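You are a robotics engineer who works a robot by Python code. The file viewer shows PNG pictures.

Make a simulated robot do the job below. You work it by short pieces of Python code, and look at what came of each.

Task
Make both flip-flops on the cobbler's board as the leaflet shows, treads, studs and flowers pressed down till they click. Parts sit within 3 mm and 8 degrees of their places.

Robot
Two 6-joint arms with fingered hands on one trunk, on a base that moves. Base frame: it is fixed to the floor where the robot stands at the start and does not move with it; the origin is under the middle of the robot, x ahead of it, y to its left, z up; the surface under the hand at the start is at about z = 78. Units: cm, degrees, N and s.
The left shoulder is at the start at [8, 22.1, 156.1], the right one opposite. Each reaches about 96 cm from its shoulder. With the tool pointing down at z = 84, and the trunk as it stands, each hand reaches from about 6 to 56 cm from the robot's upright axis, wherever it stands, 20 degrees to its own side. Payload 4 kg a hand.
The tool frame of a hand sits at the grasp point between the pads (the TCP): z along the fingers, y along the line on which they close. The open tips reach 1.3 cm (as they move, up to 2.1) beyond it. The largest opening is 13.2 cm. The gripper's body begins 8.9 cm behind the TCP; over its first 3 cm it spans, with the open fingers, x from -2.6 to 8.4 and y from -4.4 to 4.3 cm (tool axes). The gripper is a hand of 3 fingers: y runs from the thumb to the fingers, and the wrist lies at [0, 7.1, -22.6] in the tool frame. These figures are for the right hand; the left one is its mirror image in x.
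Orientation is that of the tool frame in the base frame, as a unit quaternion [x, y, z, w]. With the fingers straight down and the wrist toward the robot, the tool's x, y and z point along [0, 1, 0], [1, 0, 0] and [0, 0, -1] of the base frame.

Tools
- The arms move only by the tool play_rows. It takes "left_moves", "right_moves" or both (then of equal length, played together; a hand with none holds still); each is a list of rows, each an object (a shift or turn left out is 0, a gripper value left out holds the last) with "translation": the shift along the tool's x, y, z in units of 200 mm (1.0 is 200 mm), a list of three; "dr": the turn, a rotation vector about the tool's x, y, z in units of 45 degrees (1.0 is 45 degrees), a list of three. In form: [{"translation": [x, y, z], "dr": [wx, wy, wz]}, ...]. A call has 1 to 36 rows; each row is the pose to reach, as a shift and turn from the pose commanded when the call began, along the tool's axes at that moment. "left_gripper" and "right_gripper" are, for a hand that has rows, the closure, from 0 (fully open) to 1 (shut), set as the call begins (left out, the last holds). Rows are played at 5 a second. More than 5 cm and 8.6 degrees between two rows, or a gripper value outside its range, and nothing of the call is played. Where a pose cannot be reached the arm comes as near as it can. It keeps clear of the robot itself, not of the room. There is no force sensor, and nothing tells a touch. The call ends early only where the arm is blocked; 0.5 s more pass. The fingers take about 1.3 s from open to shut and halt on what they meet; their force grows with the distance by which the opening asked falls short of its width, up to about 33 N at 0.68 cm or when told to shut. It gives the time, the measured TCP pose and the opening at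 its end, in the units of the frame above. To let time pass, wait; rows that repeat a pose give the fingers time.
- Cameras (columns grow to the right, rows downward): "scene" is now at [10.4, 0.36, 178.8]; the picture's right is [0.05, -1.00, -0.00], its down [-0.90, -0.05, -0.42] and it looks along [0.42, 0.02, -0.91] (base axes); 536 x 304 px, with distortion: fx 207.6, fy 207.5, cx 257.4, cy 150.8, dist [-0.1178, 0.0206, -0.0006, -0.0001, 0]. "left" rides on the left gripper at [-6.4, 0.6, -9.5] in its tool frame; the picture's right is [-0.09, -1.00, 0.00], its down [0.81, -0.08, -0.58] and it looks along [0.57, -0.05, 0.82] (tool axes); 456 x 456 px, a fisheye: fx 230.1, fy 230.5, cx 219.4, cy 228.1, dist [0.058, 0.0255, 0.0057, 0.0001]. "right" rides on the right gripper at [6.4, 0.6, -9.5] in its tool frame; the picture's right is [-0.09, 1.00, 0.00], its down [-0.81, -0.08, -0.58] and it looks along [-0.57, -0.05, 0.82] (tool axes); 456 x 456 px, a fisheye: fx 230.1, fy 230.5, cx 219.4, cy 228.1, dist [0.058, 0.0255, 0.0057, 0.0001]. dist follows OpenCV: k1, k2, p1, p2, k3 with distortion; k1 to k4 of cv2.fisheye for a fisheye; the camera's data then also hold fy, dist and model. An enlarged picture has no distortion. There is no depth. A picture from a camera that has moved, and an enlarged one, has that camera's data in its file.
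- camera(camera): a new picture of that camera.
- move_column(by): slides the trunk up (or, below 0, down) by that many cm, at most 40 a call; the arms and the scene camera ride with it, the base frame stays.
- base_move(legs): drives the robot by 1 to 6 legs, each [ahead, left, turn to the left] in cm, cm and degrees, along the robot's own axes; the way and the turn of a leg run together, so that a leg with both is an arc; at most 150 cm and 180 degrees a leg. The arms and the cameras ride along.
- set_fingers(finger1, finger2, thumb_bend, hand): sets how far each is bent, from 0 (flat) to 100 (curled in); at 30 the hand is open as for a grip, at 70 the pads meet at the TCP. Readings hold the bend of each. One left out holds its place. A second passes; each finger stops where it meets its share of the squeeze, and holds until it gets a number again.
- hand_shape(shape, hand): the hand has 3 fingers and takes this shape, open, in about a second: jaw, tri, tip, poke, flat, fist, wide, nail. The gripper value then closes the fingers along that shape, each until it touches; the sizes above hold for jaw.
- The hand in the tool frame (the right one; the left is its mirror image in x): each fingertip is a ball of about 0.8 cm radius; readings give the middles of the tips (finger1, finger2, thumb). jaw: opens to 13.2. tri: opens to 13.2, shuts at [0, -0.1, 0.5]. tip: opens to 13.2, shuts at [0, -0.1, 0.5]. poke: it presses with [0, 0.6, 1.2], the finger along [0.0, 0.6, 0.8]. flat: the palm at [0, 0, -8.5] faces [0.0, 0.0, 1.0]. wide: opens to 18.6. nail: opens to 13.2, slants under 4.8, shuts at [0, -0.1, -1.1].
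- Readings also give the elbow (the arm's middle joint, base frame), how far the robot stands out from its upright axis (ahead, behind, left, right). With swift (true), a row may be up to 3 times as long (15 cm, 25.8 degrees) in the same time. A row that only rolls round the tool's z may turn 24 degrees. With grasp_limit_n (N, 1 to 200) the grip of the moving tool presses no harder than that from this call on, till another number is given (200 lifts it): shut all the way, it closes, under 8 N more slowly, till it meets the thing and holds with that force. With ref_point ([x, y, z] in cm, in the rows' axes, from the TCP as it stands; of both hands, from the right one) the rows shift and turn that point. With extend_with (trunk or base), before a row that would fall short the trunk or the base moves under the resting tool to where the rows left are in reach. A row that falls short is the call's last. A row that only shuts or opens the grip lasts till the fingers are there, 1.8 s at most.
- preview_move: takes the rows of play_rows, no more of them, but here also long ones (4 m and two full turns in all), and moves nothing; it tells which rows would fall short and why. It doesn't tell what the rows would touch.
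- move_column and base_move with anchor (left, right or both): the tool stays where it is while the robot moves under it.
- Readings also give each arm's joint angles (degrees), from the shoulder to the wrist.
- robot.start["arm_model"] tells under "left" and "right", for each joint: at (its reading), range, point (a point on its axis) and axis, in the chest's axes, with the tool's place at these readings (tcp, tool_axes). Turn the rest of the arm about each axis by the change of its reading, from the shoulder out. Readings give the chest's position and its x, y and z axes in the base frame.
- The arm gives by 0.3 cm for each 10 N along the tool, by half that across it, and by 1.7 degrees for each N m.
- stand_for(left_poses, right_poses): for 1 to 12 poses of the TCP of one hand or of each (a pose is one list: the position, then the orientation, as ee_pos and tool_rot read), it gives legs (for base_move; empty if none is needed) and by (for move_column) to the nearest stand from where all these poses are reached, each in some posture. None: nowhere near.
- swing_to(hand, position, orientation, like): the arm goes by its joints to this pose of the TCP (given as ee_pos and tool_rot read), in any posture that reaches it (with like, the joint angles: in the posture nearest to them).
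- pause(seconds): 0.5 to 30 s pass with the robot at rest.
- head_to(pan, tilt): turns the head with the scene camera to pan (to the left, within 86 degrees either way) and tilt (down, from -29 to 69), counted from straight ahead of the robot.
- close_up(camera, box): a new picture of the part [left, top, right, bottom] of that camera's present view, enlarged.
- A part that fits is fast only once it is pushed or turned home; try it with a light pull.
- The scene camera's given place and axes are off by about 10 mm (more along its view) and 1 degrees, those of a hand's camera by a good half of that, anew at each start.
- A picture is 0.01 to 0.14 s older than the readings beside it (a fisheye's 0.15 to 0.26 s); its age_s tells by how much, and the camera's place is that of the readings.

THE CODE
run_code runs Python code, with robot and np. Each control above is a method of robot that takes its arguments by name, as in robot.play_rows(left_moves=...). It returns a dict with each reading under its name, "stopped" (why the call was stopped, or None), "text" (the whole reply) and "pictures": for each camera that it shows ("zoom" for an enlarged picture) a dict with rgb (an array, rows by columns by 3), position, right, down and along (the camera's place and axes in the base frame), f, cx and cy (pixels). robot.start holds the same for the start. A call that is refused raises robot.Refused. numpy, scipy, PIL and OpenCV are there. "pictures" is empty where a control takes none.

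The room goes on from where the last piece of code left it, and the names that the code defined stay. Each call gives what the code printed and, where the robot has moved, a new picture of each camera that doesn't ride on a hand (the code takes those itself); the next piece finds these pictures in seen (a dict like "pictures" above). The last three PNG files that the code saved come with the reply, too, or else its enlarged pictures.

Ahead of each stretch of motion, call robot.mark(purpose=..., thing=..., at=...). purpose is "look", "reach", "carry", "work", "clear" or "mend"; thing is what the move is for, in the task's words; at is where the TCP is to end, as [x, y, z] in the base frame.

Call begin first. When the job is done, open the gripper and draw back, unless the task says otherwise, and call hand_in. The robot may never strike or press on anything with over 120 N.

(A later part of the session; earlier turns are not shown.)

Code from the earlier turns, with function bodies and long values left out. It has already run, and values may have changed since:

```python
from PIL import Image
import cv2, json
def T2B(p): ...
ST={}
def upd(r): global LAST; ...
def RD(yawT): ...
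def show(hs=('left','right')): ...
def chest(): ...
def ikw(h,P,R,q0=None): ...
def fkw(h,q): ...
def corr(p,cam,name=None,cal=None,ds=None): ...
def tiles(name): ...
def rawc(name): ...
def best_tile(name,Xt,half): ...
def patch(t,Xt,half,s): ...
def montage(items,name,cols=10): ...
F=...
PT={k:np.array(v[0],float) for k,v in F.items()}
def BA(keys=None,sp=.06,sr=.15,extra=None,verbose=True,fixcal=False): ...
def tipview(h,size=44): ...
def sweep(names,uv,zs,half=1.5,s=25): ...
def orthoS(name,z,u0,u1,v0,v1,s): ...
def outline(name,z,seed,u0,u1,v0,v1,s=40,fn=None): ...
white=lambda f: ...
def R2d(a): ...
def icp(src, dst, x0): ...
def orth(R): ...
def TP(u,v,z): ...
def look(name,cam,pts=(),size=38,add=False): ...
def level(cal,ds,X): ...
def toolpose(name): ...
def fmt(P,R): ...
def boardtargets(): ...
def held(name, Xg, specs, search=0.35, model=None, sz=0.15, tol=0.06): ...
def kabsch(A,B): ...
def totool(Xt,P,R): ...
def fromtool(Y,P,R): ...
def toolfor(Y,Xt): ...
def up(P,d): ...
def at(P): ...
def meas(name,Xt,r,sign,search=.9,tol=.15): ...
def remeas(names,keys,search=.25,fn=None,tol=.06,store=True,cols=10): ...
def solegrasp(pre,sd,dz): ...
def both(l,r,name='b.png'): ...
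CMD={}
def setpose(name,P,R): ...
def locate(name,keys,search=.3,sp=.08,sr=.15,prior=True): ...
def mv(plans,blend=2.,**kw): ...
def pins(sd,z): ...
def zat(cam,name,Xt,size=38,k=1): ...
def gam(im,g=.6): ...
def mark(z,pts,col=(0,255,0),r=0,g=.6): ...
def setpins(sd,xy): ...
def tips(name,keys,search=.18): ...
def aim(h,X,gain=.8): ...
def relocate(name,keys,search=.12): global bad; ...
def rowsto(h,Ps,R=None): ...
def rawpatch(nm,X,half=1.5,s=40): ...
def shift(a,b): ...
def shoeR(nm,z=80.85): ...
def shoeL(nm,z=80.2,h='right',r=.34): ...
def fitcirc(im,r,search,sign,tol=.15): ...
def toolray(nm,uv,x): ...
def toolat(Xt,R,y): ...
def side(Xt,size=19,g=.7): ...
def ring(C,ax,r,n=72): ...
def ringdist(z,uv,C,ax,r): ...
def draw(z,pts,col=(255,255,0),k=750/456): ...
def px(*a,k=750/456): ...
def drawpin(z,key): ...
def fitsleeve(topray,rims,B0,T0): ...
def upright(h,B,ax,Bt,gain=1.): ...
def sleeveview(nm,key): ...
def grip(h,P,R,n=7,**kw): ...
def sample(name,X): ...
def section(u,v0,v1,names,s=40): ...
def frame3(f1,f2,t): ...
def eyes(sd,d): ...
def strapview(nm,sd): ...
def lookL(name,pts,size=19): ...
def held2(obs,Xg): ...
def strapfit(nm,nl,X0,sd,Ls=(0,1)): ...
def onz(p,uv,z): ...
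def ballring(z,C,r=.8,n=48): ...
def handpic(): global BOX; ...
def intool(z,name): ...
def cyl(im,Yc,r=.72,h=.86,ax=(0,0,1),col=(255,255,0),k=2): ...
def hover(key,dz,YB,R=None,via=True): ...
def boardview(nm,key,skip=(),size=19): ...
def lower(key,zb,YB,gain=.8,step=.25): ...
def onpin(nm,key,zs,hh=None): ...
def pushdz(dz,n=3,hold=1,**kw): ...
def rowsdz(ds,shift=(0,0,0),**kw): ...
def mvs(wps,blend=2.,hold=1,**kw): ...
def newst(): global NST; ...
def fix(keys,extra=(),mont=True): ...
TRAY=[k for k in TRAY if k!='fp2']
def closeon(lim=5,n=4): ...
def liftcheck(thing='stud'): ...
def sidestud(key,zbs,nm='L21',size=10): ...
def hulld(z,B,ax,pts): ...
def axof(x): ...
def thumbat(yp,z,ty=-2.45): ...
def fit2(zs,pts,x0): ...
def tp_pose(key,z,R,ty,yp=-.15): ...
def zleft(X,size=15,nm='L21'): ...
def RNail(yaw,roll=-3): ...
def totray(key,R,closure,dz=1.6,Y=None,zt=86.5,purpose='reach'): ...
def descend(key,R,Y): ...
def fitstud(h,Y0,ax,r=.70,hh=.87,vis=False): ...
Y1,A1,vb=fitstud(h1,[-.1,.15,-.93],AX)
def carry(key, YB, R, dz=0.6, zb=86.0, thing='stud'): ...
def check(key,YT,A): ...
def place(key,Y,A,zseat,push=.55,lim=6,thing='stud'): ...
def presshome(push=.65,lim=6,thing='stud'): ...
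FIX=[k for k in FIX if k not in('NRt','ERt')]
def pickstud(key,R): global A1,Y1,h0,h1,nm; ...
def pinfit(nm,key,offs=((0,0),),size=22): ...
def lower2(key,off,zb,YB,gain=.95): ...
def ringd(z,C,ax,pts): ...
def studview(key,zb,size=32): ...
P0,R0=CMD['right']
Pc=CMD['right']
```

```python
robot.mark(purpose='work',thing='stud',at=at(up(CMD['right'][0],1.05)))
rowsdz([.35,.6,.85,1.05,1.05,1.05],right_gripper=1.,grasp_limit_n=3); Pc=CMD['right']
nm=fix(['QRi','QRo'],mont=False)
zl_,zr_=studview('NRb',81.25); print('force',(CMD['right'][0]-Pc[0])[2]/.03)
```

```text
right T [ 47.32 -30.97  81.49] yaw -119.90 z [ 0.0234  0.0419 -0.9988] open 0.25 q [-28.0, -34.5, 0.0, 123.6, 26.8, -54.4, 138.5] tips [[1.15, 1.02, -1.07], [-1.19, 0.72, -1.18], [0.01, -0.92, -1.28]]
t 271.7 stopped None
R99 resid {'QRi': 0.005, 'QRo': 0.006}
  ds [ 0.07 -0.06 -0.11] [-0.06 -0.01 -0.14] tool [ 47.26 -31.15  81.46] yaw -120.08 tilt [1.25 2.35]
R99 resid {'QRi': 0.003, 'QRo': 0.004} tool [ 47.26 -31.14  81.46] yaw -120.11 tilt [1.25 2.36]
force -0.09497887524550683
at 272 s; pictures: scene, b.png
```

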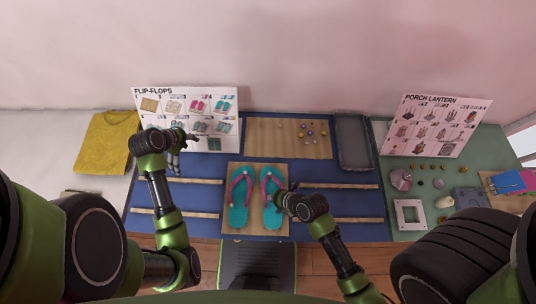

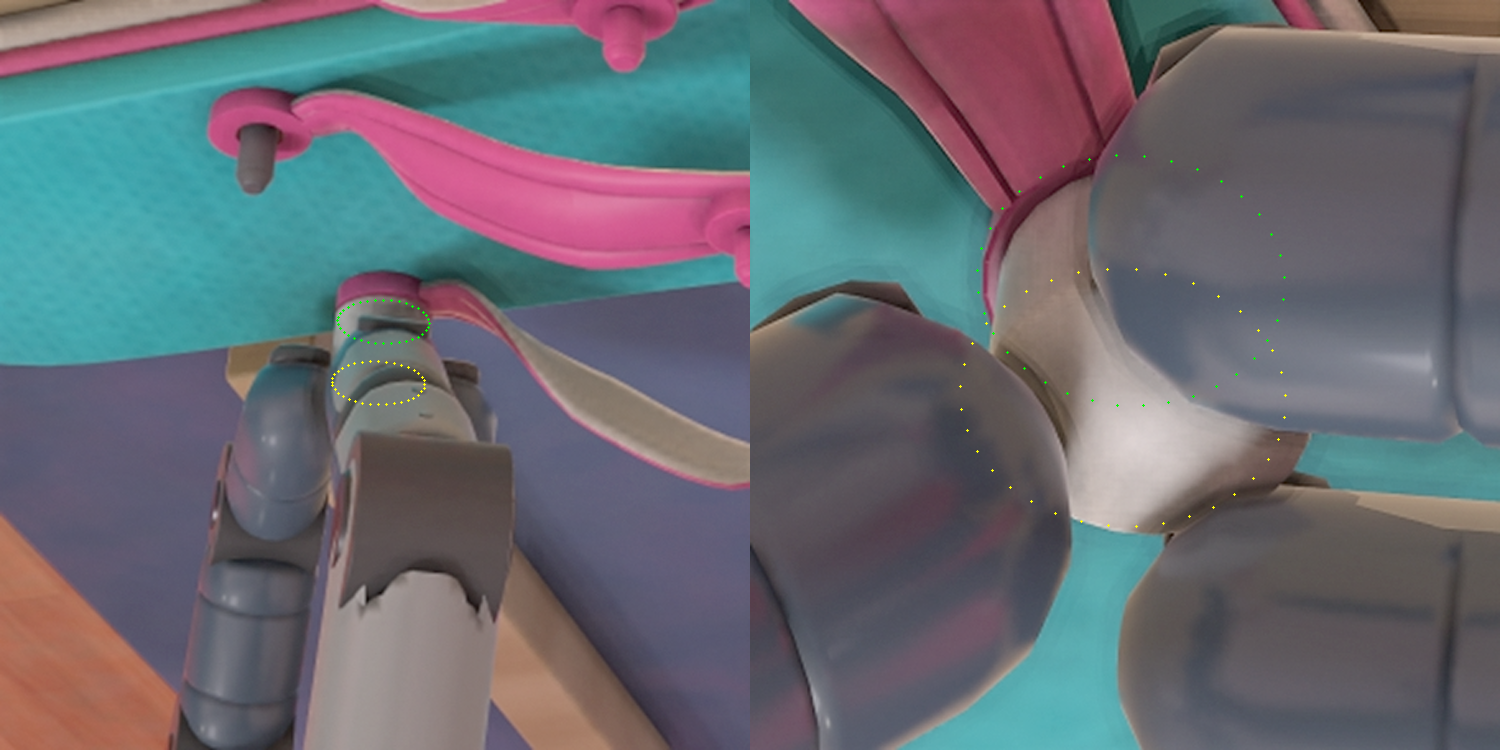

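```python
FIX=[k for k in FIX if k not in('NRb','ERb')]
PT['TRb']=np.array([*PT['NRb'][:2],82.11]); F['TRb']=(None,.7,0)
R5=RNail(-112)
nm=totray('s5',R5,.825)
z=zat('right',nm,PT['s5'],size=120); Image.fromarray(gam(z['rgb'],.75)).resize((700,700),Image.BICUBIC).save('b.png')
print({k:totool(PT[k],*CMD['right']).round(2) for k in TRAY})
Image.fromarray(np.hstack([gam(zleft(PT[k],size=10)['rgb'],.7) for k in('TLa','TRb','TLt','TRt')])).save('a.png')
```

```text
19 rows
right T [ 78.1  -47.38  79.94] yaw -111.98 z [-0.0194 -0.046  -0.9988] open 2.34 q [8.2, 14.4, 0.0, 77.3, 36.2, -83.4, 101.5] tips [[1.17, 1.97, -1.07], [-1.23, 1.92, -1.14], [0.01, -2.09, -1.18]]
t 276.3 stopped None
R100 resid {'s4': 0.006, 's5': 0.025, 'fy1': 0.015, 'fy2': 0.015, 'fp1': 0.009, 'fp2': 0.003}
  ds [ 0.01 -0.06  0.09] [ 0.1  -0.03  0.09] tool [ 78.15 -47.28  80.07] yaw -112.01 tilt [-0.93 -2.65]
R100 resid {'s4': 0.035, 's5': 0.021, 'fy1': 0.018, 'fy2': 0.021, 'fp1': 0.009, 'fp2': 0.002} tool [ 78.15 -47.28  80.06] yaw -112.02 tilt [-0.85 -2.63]
s5 [-0.03  0.01  0.  ] True in tool [-0.17  0.35  0.65]
{'s4': array([-2.64, -2.7 ,  0.48]), 's5': array([-0.17,  0.35,  0.65]), 'fy1': array([ 0.42, -6.56,  0.04]), 'fy2': array([5.89, 2.94, 0.52]), 'fp1': array([ 5.38, -7.09,  0.04]), 'fp2': array([ 3.09, -2.97,  0.23])}
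at 276 s; pictures: scene, m.png, b.png, a.png
```

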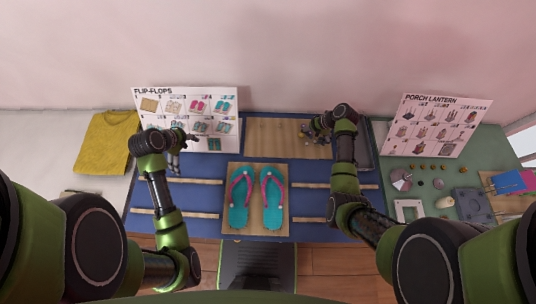

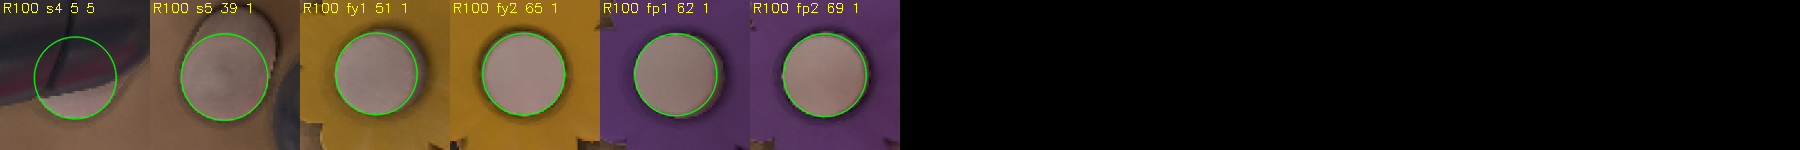

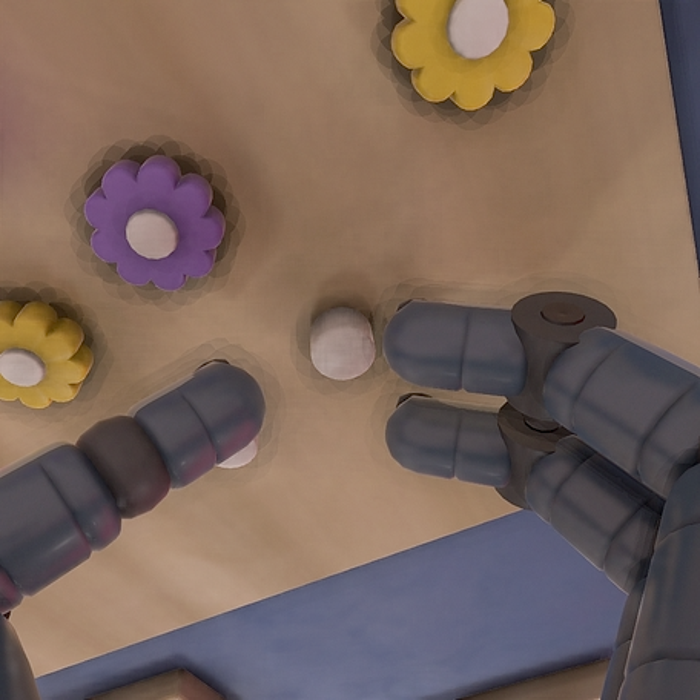

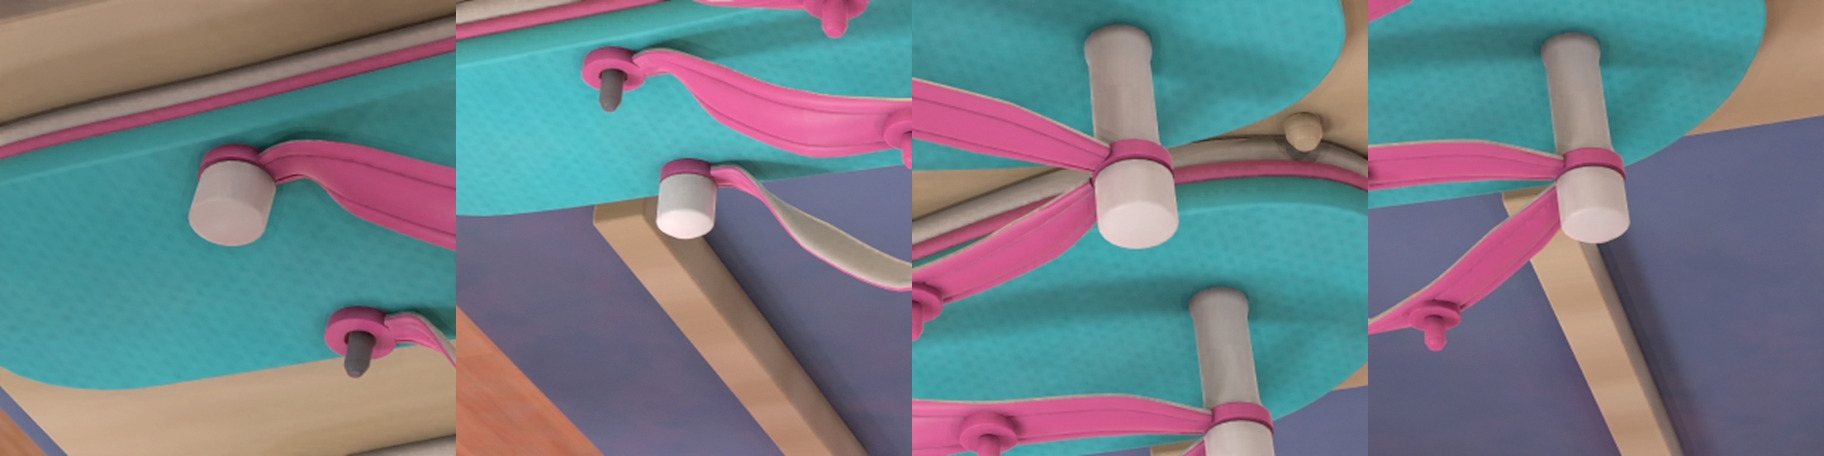

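```python
PT['s5']=PT['s5']+[-.02,0,0]
pickstud('s5',R5)
def lookL2(name,keys):
    ST[name]=dict(cam='left',raw=robot.camera(camera='left')['pictures']['left'],tiles=[])
    keep=CMD['left']; setpose(name,*toolpose('L21')); look(name,'left',keys,size=19,add=True)
    ks=['TLa','TLt','TRt','g1','g4','g7','g2']; relocate(name,ks,search=.15); CMD['left']=keep
lookL2('L22',['TLa','TLt','TRt','TRb','g1','g4','g7','g2','NLb','NRa','QLo','QLi','QRi','QRo'])
its=[]
for k in('TRb','NLb','ELb','NRa','ERa','QLo','QLi','QRi','QRo'):
    m=meas('L22',PT[k],*F[k][1:],search=.2,tol=.08); print(k,(m['X']-PT[k]).round(2)[:2],m['ok'],end='; '); its.append((k,gam(m['vis'],.8)))
montage(its,'m.png',10)
```

```text
right T [ 77.88 -47.29  78.47] yaw -111.86 z [-0.0256 -0.0456 -0.9986] open 2.39 q [8.3, 14.7, 0.0, 74.3, 36.4, -81.6, 100.1] tips [[1.17, 1.97, -1.07], [-1.23, 1.92, -1.14], [0.05, -1.99, -1.26]]
t 277.4 stopped None
right T [ 77.89 -47.36  78.39] yaw -111.97 z [-0.0265 -0.0474 -0.9985] open 0.71 q [8.2, 14.7, 0.0, 74.4, 36.4, -81.6, 100.1] tips [[1.19, 1.1, -1.07], [-1.22, 0.98, -1.09], [-0.04, -1.18, -1.29]]
t 279.2 stopped None
R101 resid {'s4': 0.008, 'fy1': 0.012, 'fy2': 0.005, 'fp1': 0.004, 'fp2': 0.006}
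  ds [-0.06 -0.06  0.04] [ 0.11 -0.19  0.09] tool [ 77.94 -47.31  78.44] yaw -112.00 tilt [-1.21 -2.68]
R101 resid {'s4': 0.005, 'fy1': 0.01, 'fy2': 0.003, 'fp1': 0.004, 'fp2': 0.011} tool [ 77.94 -47.31  78.44] yaw -111.98 tilt [-1.21 -2.67]
deficit [-0.02  0.1   0.13]
stud top [-0.05  0.2  -0.97] axis deg [ 0.2 -2.4] 31 pts
right T [ 77.84 -47.34  79.64] yaw -112.08 z [-0.0273 -0.0492 -0.9984] open 0.62 q [8.2, 14.3, 0.0, 77.0, 36.1, -83.4, 101.5] tips [[1.19, 1.1, -1.07], [-1.22, 0.98, -1.09], [0.13, -1.29, -1.18]]
t 280.6 stopped None
stud top [-0.04  0.19 -0.9 ] axis deg [0.1 0.1] 31 pts
L22 resid {'TLa': 0.051, 'TLt': 0.002, 'TRt': 0.019, 'g1': 0.005, 'g7': 0.003, 'g2': 0.019} tool [62.99  5.05 92.1 ] yaw 157.94 tilt [-0.07  0.19]
TRb [0.01 0.04] True; NLb [ 0.01 -0.03] False; ELb [0.   0.01] True; NRa [0.09 0.19] False; ERa [0.07 0.01] True; QLo [-0.01 -0.02] True; QLi [-0.    0.03] False; QRi [0.08 0.04] True; QRo [0.1  0.03] True;
at 281 s; pictures: scene, a.png, m.png
```

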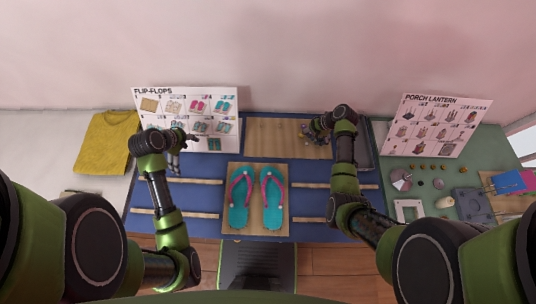

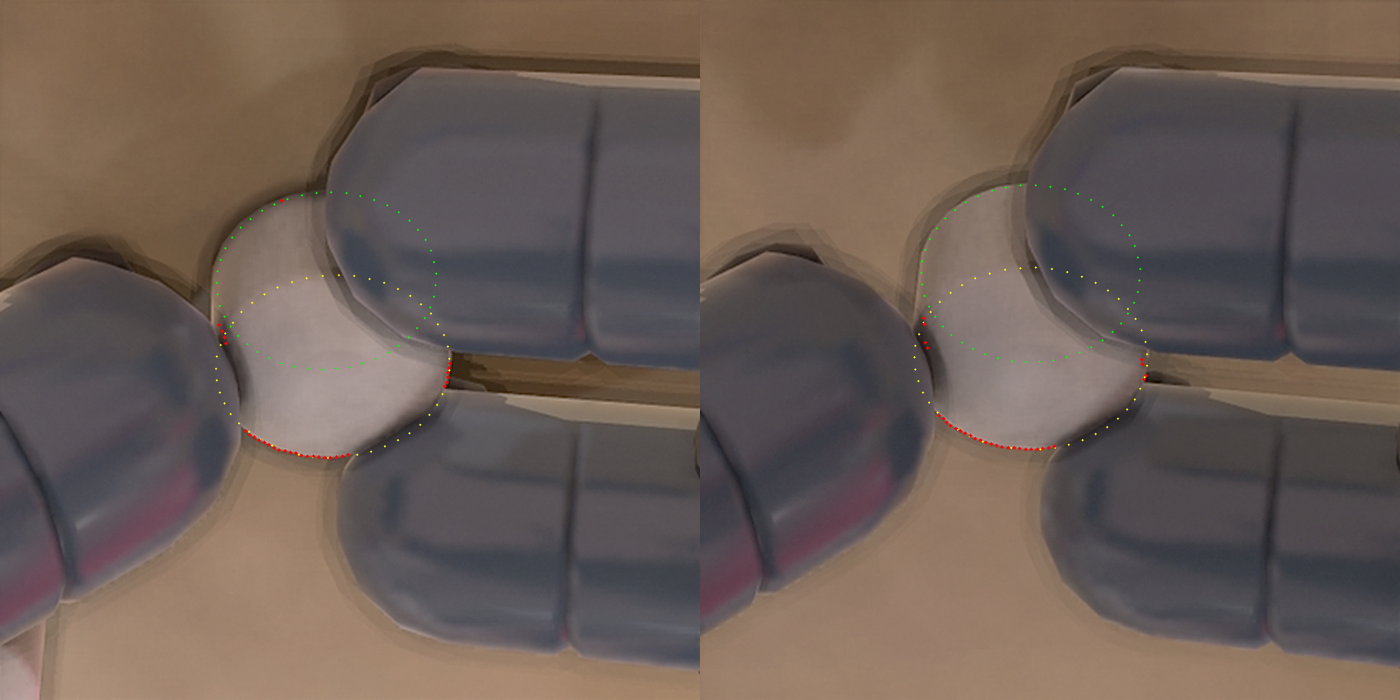

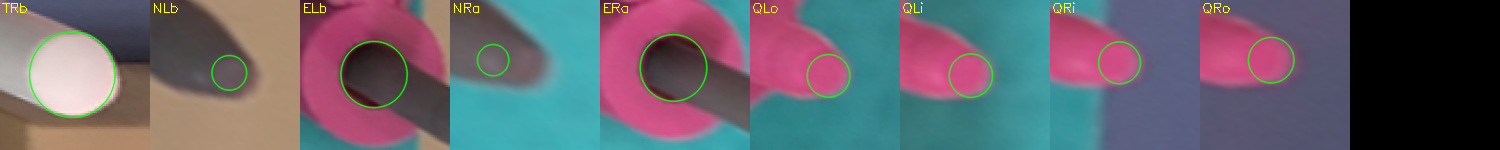

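```python
PT['NRa']=PT['NRa']+[.05,.04,0]
for k in('ERa','QRi','QRo'): PT[k]=PT[k]+[.05,.02,0]
if 'TRb' not in FIX: FIX.append('TRb')
carry('NRa',Y1+.87*A1,RNail(-113,0),dz=.8)
def check(key,YT,A,extra=()):
    ks=[k for k in FIX if k!=key]; nm=fix(ks); h=handpic(); Y,A,v=fitstud(h,YT,A); B=fromtool(Y+.87*A,*CMD['right'])
    print('bottom',B.round(2),'err',(B-PT[key]).round(2))
    zl=zleft(up(PT[key],.5),size=12,nm='L22'); drawpin(zl,key); draw(zl,ring(B,[0,0,1],.7,36))
    im,_=pinfit(nm,key)
    Image.fromarray(np.hstack([cv2.resize(zl['big'],(600,600),interpolation=cv2.INTER_AREA),cv2.resize(v,(600,600),interpolation=cv2.INTER_AREA),im])).save('b.png'); return nm,Y,A
nm,Y2,A2=check('NRa',Y1,A1)
```

```text
18 rows
right T [ 47.26 -25.75  82.72] yaw -113.01 z [-0.0053 -0.0021 -1.    ] open 0.62 q [-41.1, -27.4, 0.0, 122.5, 19.5, -60.0, 149.0] tips [[1.19, 1.1, -1.07], [-1.22, 0.98, -1.09], [0.13, -1.29, -1.18]]
t 284.3 stopped None
R102 resid {'g3': 0.019, 'ERa': 0.017, 'QRi': 0.007, 'QLi': 0.037, 'TRb': 0.02}
  ds [-0.07 -0.05  0.13] [ 0.04  0.06 -0.09] tool [ 47.3  -25.76  82.78] yaw -113.08 tilt [-0.38 -0.16]
R102 resid {'g3': 0.013, 'ERa': 0.02, 'QRi': 0.009, 'QLi': 0.032, 'TRb': 0.012} tool [ 47.3  -25.76  82.79] yaw -113.09 tilt [-0.44 -0.17]
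stud top [-0.02  0.18 -0.9 ] axis deg [-0.1 -0.1] 42 pts
bottom [ 47.22 -25.91  82.83] err [-0.06 -0.09  0.91]
at 284 s; pictures: scene, m.png, b.png
```

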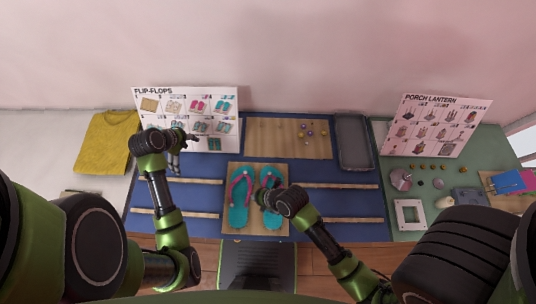

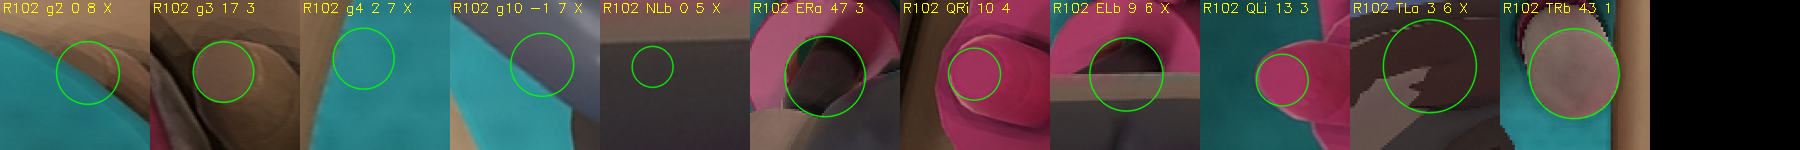

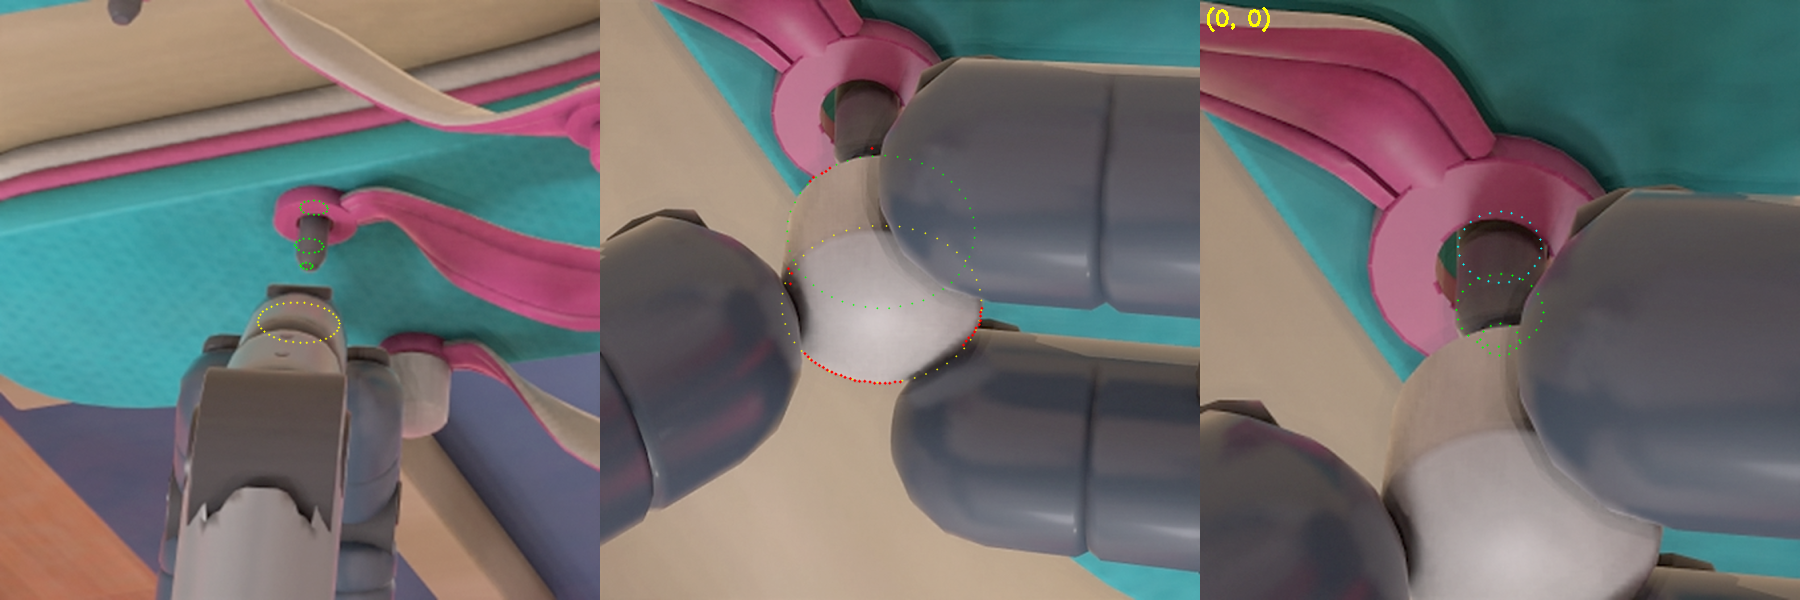

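```python
def approach(key,YB,gap=.15,gain=.7,off=(0,0)):
    P0,R0=CMD['right']; B=fromtool(YB,P0,R0); e=PT[key]+[*off,0]-B; d=T2B(np.array([gain*e[0],gain*e[1],0])); dz=e[2]+gap
    Ps=[P0+d*a+[0,0,dz*b] for a,b in((.7,.35),(1,.75),(1,.95),(1,1),(1,1))]
    robot.mark(purpose='carry',thing='stud' if key[0]=='N' else 'flower',at=at(Ps[-1]))
    upd(robot.play_rows(right_moves=rowsto('right',Ps))); CMD['right']=(Ps[-1],R0); show(['right'])
approach('NRa',Y2+.87*A2)
nm,Y2,A2=check('NRa',Y2,A2)
```

```text
right T [ 47.3  -25.71  81.82] yaw -113.01 z [-0.0053 -0.0021 -1.    ] open 0.62 q [-41.1, -27.3, 0.0, 121.2, 19.7, -58.8, 148.5] tips [[1.19, 1.1, -1.07], [-1.22, 0.98, -1.09], [0.13, -1.29, -1.18]]
t 285.4 stopped None
R103 resid {'QRi': 0.001, 'TRb': 0.001}
  ds [-0.01  0.02  0.02] [-0.02  0.07 -0.05] tool [ 47.29 -25.76  82.01] yaw -113.05 tilt [-0.43 -0.21]
R103 resid {'QRi': 0.001, 'TRb': 0.001} tool [ 47.29 -25.76  82.01] yaw -113.06 tilt [-0.43 -0.21]
stud top [-0.01  0.18 -0.9 ] axis deg [-0.4 -0.4] 50 pts
bottom [ 47.21 -25.92  82.04] err [-0.07 -0.1   0.12]
at 285 s; pictures: scene, m.png, b.png
```

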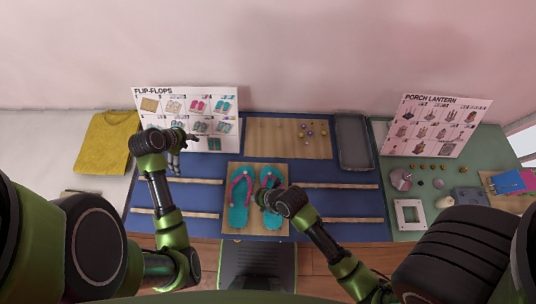

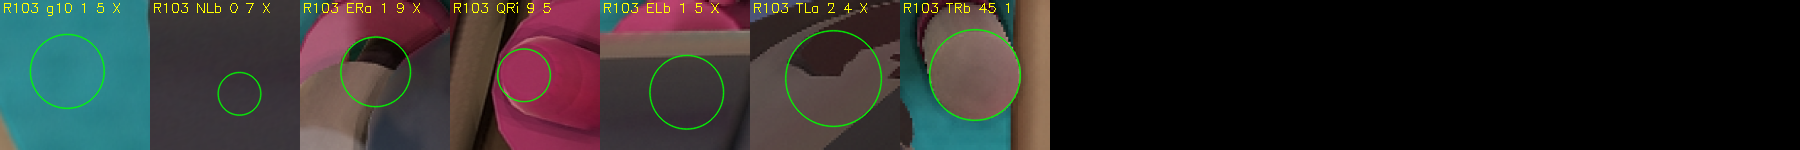

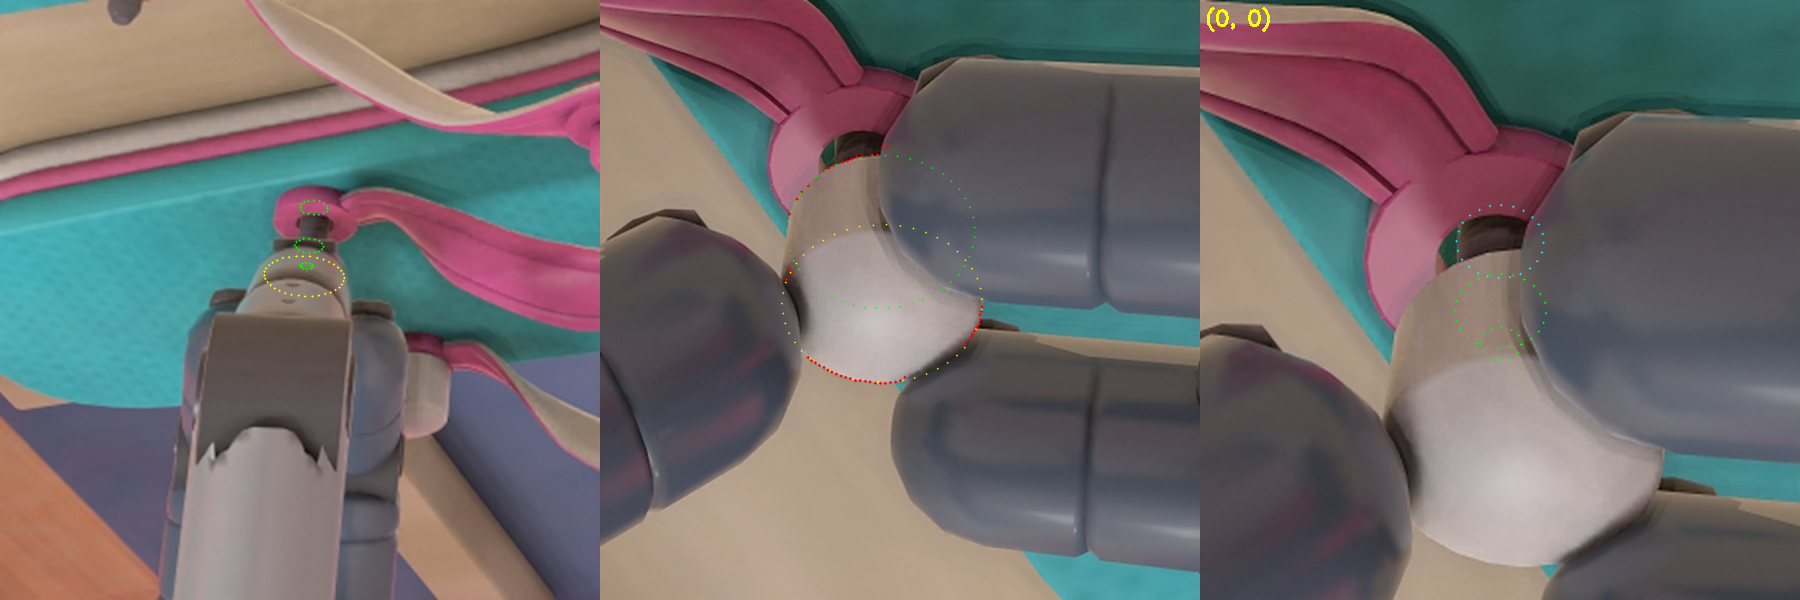

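```python
def enter(key,YB,zb,gain=.8,off=(0,0)):
    P0,R0=CMD['right']; B=fromtool(YB,P0,R0); e=PT[key]+[*off,0]-B; d=T2B(np.array([gain*e[0],gain*e[1],0])); dz=zb-B[2]
    Ps=[P0+d+[0,0,dz*b] for b in(.05,.3,.6,.85,1,1)]
    robot.mark(purpose='carry',thing='stud' if key[0]=='N' else 'flower',at=at(Ps[-1]))
    upd(robot.play_rows(right_moves=rowsto('right',Ps))); CMD['right']=(Ps[-1],R0); show(['right'])
enter('NRa',Y2+.87*A2,81.45)
h2=handpic(); Y3,A3,v=fitstud(h2,Y2,A2); Image.fromarray(v).resize((700,700)).save('a.png')
```

```text
right T [ 47.41 -25.58  81.39] yaw -113.01 z [-0.0053 -0.0021 -1.    ] open 0.63 q [-41.1, -27.1, 0.0, 120.2, 19.9, -58.1, 148.2] tips [[1.19, 1.1, -1.07], [-1.22, 0.98, -1.09], [-0.01, -1.17, -1.17]]
t 286.7 stopped None
stud top [-0.03  0.19 -0.9 ] axis deg [-0.6  1.4] 47 pts
at 287 s; pictures: scene, a.png
```

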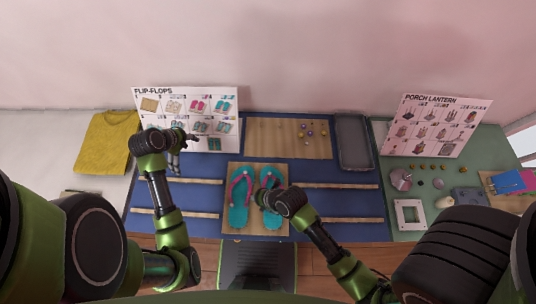

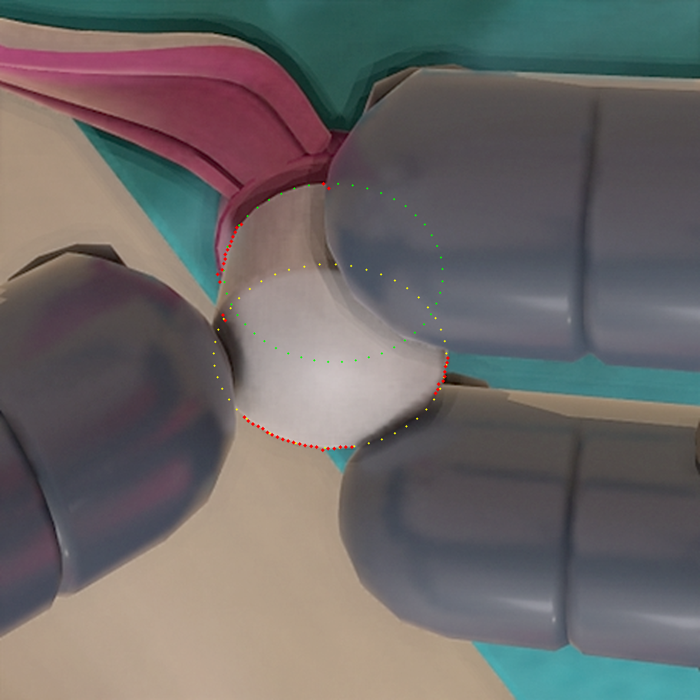

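```python
def presspull(key,zs,push=1.0,lim=7,keys=None,thing='stud'):
    global nm
    keys=[k for k in FIX if k not in(key,'E'+key[1:])] if keys is None else keys
    robot.mark(purpose='work',thing=thing,at=at(up(CMD['right'][0],-.4)))
    rowsdz([-.05,-.3*push,-.6*push,-.85*push,-push,-push],right_gripper=1.,grasp_limit_n=lim); Pc=CMD['right']
    CMD['right']=(up(Pc[0],.45),Pc[1]); nm=fix(keys,mont=False); a=studview(key,zs); print('force',(CMD['right'][0]-Pc[0])[2]/.03); CMD['right']=Pc
    robot.mark(purpose='work',thing=thing,at=at(up(CMD['right'][0],push+.1)))
    rowsdz([.35*push,.6*push,.85*push,push+.1,push+.1,push+.1],right_gripper=1.,grasp_limit_n=3)
    nm=fix(keys,mont=False); b=studview(key,zs)
    Image.fromarray(np.vstack([np.hstack([z['big'] for z in a]),np.hstack([z['big'] for z in b])])).resize((1200,1200),Image.LANCZOS).save('b.png')
presspull('NRa',81.25)
```

```text
right T [ 47.38 -25.68  80.66] yaw -113.13 z [-0.0034 -0.0029 -1.    ] open 0.29 q [-41.2, -27.0, 0.0, 118.7, 20.0, -56.7, 147.9] tips [[1.2, 0.65, -1.27], [-1.22, 0.58, -1.32], [0.02, -0.89, -1.39]]
t 288.3 stopped None
R104 resid {'QRi': 0.004, 'TRb': 0.006}
  ds [-0.01 -0.    0.02] [-0.    0.06  0.06] tool [ 47.38 -25.65  80.61] yaw -113.04 tilt [-0.3  -0.19]
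R104 resid {'QRi': 0.007, 'TLa': 0.177, 'TRb': 0.005} tool [ 47.38 -25.65  80.61] yaw -113.06 tilt [-0.29 -0.18]
force 6.466220078250728
right T [ 47.38 -25.67  81.34] yaw -113.01 z [-0.0053 -0.0021 -1.    ] open 0.0 q [-41.2, -27.2, 0.0, 120.4, 19.7, -58.2, 148.4] tips [[1.21, 0.77, -1.08], [-1.18, 0.51, -1.13], [-0.04, -0.84, -1.19]]
t 289.6 stopped None
R105 resid {'QRi': 0.003, 'TRb': 0.004}
  ds [ 0.14 -0.05 -0.12] [-0.01 -0.   -0.08] tool [ 47.35 -25.65  81.4 ] yaw -113.02 tilt [-0.36 -0.21]
R105 resid {'QRi': 0.0, 'TRb': 0.0} tool [ 47.35 -25.65  81.39] yaw -113.02 tilt [-0.36 -0.21]
at 290 s; pictures: scene, b.png
```

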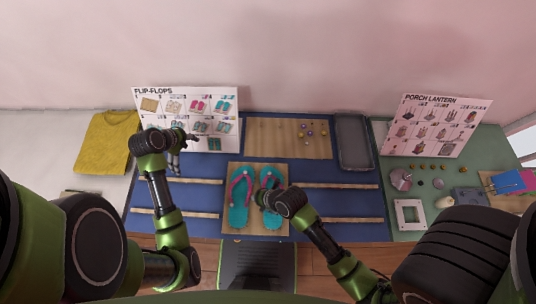

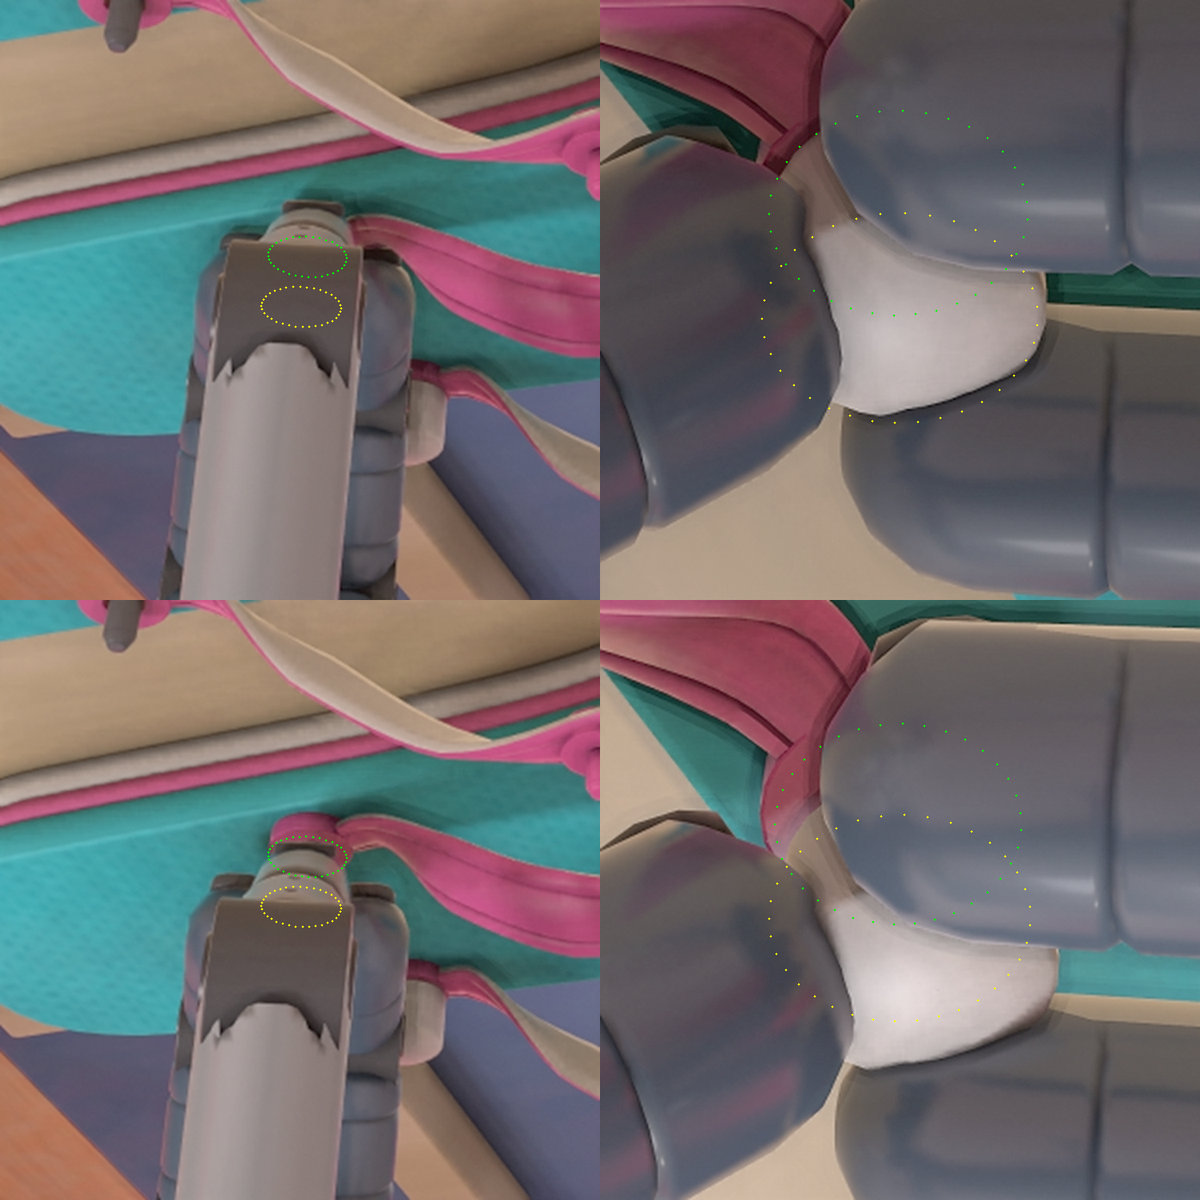

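```python
robot.mark(purpose='mend',thing='stud',at=at(CMD['right'][0]))
rowsdz([-.2,-.36],shift=(.02,.04,0),right_gripper=1.,grasp_limit_n=1.5)
rowsdz([0,.25,.45,.45],right_gripper=.87,grasp_limit_n=200)
nm=fix([k for k in FIX if k not in('NRa','TLa')],mont=False)
zl_,zr_=studview('NRa',81.25); print(totool([*PT['NRa'][:2],82.29],*CMD['right']).round(2))
```

```text
right T [ 47.49 -25.44  81.04] yaw -113.01 z [-0.0053 -0.0021 -1.    ] open 0.0 q [-41.2, -27.0, 0.0, 119.6, 19.9, -57.6, 148.2] tips [[1.21, 0.77, -1.08], [-1.18, 0.51, -1.13], [-0.04, -0.84, -1.19]]
t 290.4 stopped None
right T [ 47.41 -25.66  81.54] yaw -113.01 z [-0.0053 -0.0021 -1.    ] open 1.66 q [-41.1, -27.0, 0.0, 120.3, 19.8, -58.3, 148.3] tips [[1.2, 1.63, -0.98], [-1.19, 1.75, -1.05], [-0.06, -1.88, -1.2]]
t 292.0 stopped None
R106 resid {'QRi': 0.006, 'TRb': 0.005}
  ds [ 0.01 -0.04 -0.13] [-0.01  0.   -0.13] tool [ 47.4  -25.64  81.29] yaw -113.01 tilt [-0.31 -0.22]
R106 resid {'QRi': 0.002, 'TRb': 0.001} tool [ 47.4  -25.64  81.28] yaw -113.02 tilt [-0.32 -0.22]
[-0.05  0.22 -1.  ]
at 292 s; pictures: scene, b.png
```

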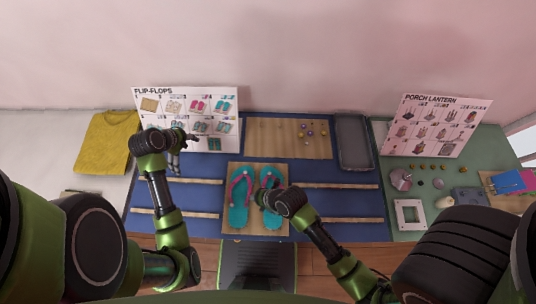

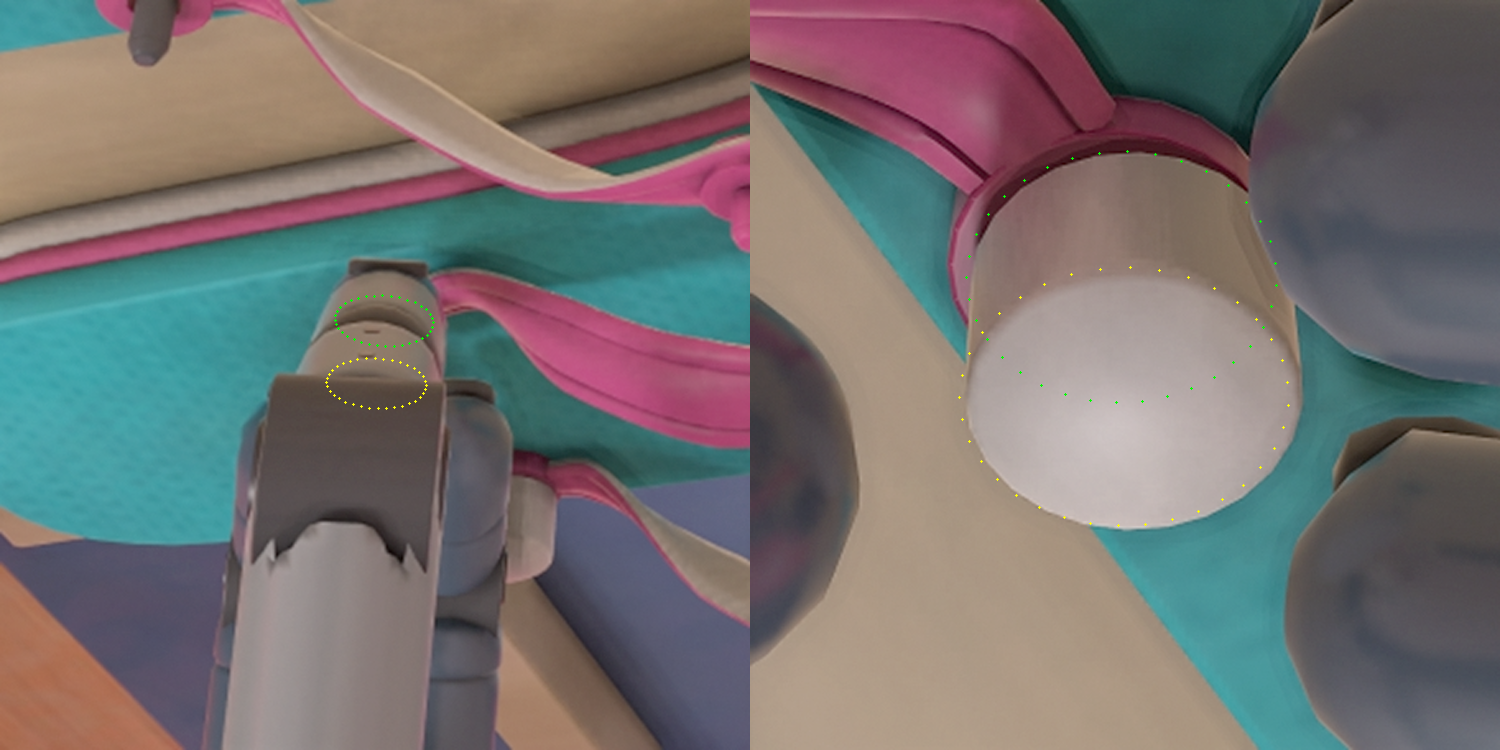

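```python
P0,R0=CMD['right']; CMD['right']=(up(P0,.17),R0)
def rimpress(key,zs,d0=0.,push=.95,lim=7,thing='stud',keys=None):
    global nm
    keys=[k for k in FIX if k not in(key,'E'+key[1:],'TLa')] if keys is None else keys
    robot.mark(purpose='work',thing=thing,at=at(up(CMD['right'][0],-.4)))
    rowsdz([d0]*4+[d0-push*a for a in(.27,.58,.85,1,1)],right_gripper=1.,grasp_limit_n=lim); Pc=CMD['right']
    CMD['right']=(up(Pc[0],.5),Pc[1]); nm=fix(keys,mont=False); a=studview(key,zs); Fz=(CMD['right'][0]-Pc[0])[2]/.03; print('force',Fz); CMD['right']=Pc; return Fz
rimpress('NRa',81.25,d0=-.05)
```

```text
right T [ 47.39 -25.53  81.33] yaw -113.01 z [ 1.8e-03 -8.0e-04 -1.0e+00] open 0.24 q [-41.3, -27.0, 0.0, 119.9, 19.8, -57.5, 148.3] tips [[1.15, 0.98, -1.05], [-1.15, 1.04, -1.17], [0.0, -0.69, -1.44]]
t 294.8 stopped None
R107 resid {'QRi': 0.009, 'TRb': 0.007}
  ds [ 0.02  0.04 -0.04] [-0.29  0.16 -0.03] tool [ 47.43 -25.55  81.37] yaw -113.02 tilt [-0.25 -0.08]
R107 resid {'QRi': 0.001, 'TRb': 0.001} tool [ 47.43 -25.55  81.38] yaw -113.03 tilt [-0.25 -0.08]
force 30.905008772117526
at 295 s; pictures: scene, b.png
```

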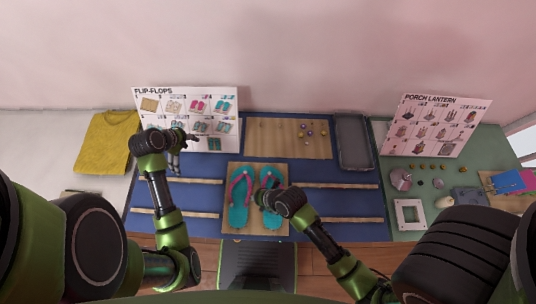

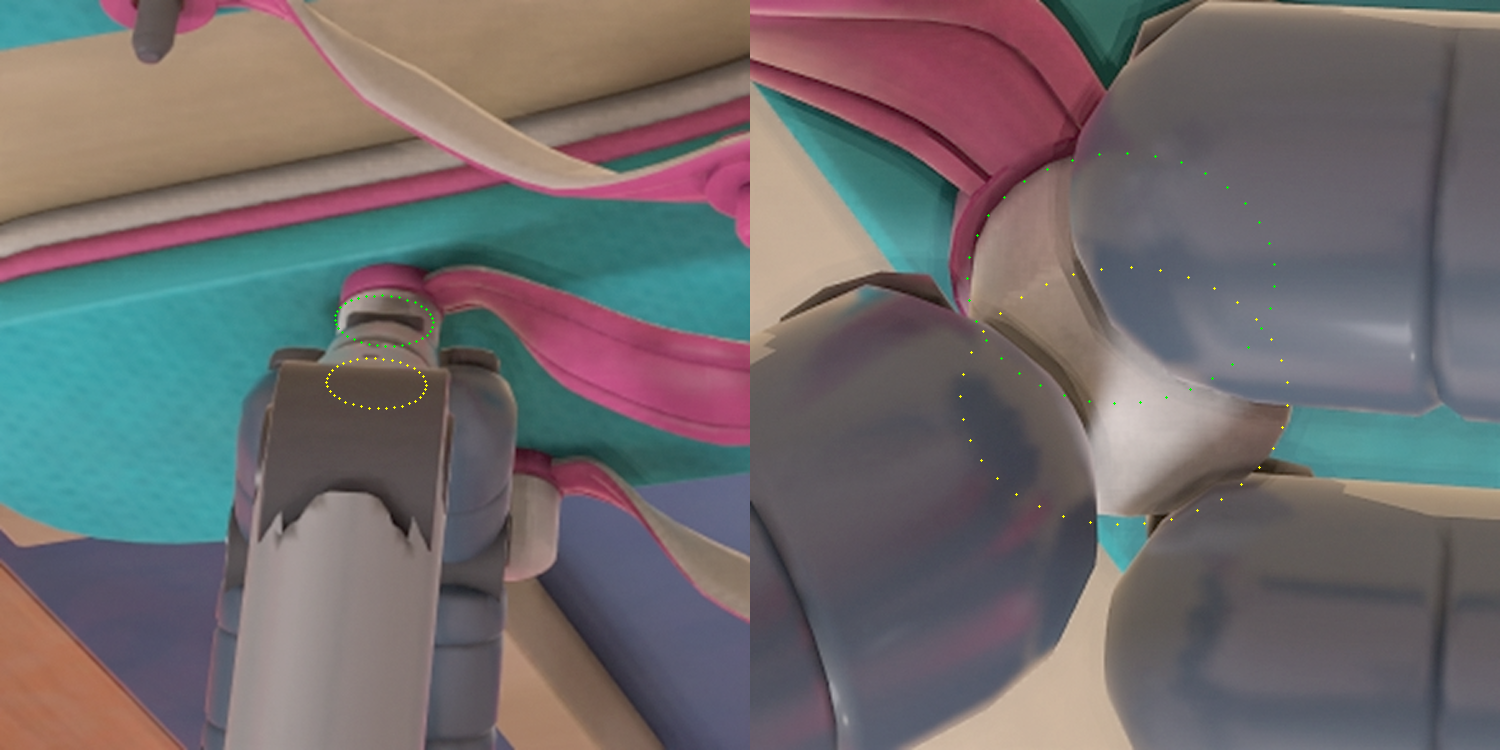

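```python
robot.mark(purpose='clear',thing='stud',at=at(up(CMD['right'][0],1.2)))
rowsdz([.5,.9,1.2],right_gripper=1.,grasp_limit_n=3)
FIX=[k for k in FIX if k not in('NRa','ERa')]
PT['TRa']=np.array([*PT['NRa'][:2],82.11]); F['TRa']=(None,.7,0)
R4=RNail(-105)
nm=totray('s4',R4,.825)
print({k:totool(PT[k],*CMD['right']).round(2) for k in TRAY})
Image.fromarray(np.hstack([cv2.resize(gam(zleft(PT[k],size=10)['rgb'],.7)[130:310,138:318],(360,360),interpolation=cv2.INTER_CUBIC) for k in('TLa','TRa','TRb','TLt','TRt')])).save('a.png')
```

```text
right T [ 47.39 -25.61  81.49] yaw -112.90 z [-0.0053 -0.0021 -1.    ] open 0.0 q [-41.3, -27.1, 0.0, 120.6, 19.6, -58.4, 148.6] tips [[1.18, 0.92, -0.9], [-1.22, 0.9, -1.09], [0.04, -0.68, -1.35]]
t 295.8 stopped None
19 rows
right T [ 76.85 -43.47  80.17] yaw -104.76 z [-0.0121 -0.0529 -0.9985] open 2.23 q [3.8, 12.7, 0.0, 79.9, 36.3, -85.8, 99.8] tips [[1.26, 1.96, -1.08], [-1.26, 1.93, -1.04], [0.03, -1.93, -1.16]]
t 300.4 stopped None
R108 resid {'s4': 0.013, 'fy1': 0.019, 'fy2': 0.006, 'fp1': 0.013, 'fp2': 0.024}
  ds [0.08 0.   0.1 ] [ 0.13  0.05 -0.06] tool [ 76.87 -43.47  80.2 ] yaw -104.88 tilt [-0.65 -2.89]
R108 resid {'s4': 0.016, 'fy1': 0.014, 'fy2': 0.003, 'fp1': 0.009, 'fp2': 0.027} tool [ 76.86 -43.47  80.21] yaw -104.87 tilt [-0.61 -2.88]
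s4 [-0.02 -0.    0.  ] True in tool [-0.07  0.34  0.78]
{'s4': array([-0.07,  0.34,  0.78]), 'fy1': array([ 3.45, -3.12,  0.35]), 'fy2': array([7.7 , 6.99, 0.88]), 'fp1': array([ 8.44, -3.02,  0.37]), 'fp2': array([5.65, 0.77, 0.56])}
at 300 s; pictures: scene, m.png, a.png
```

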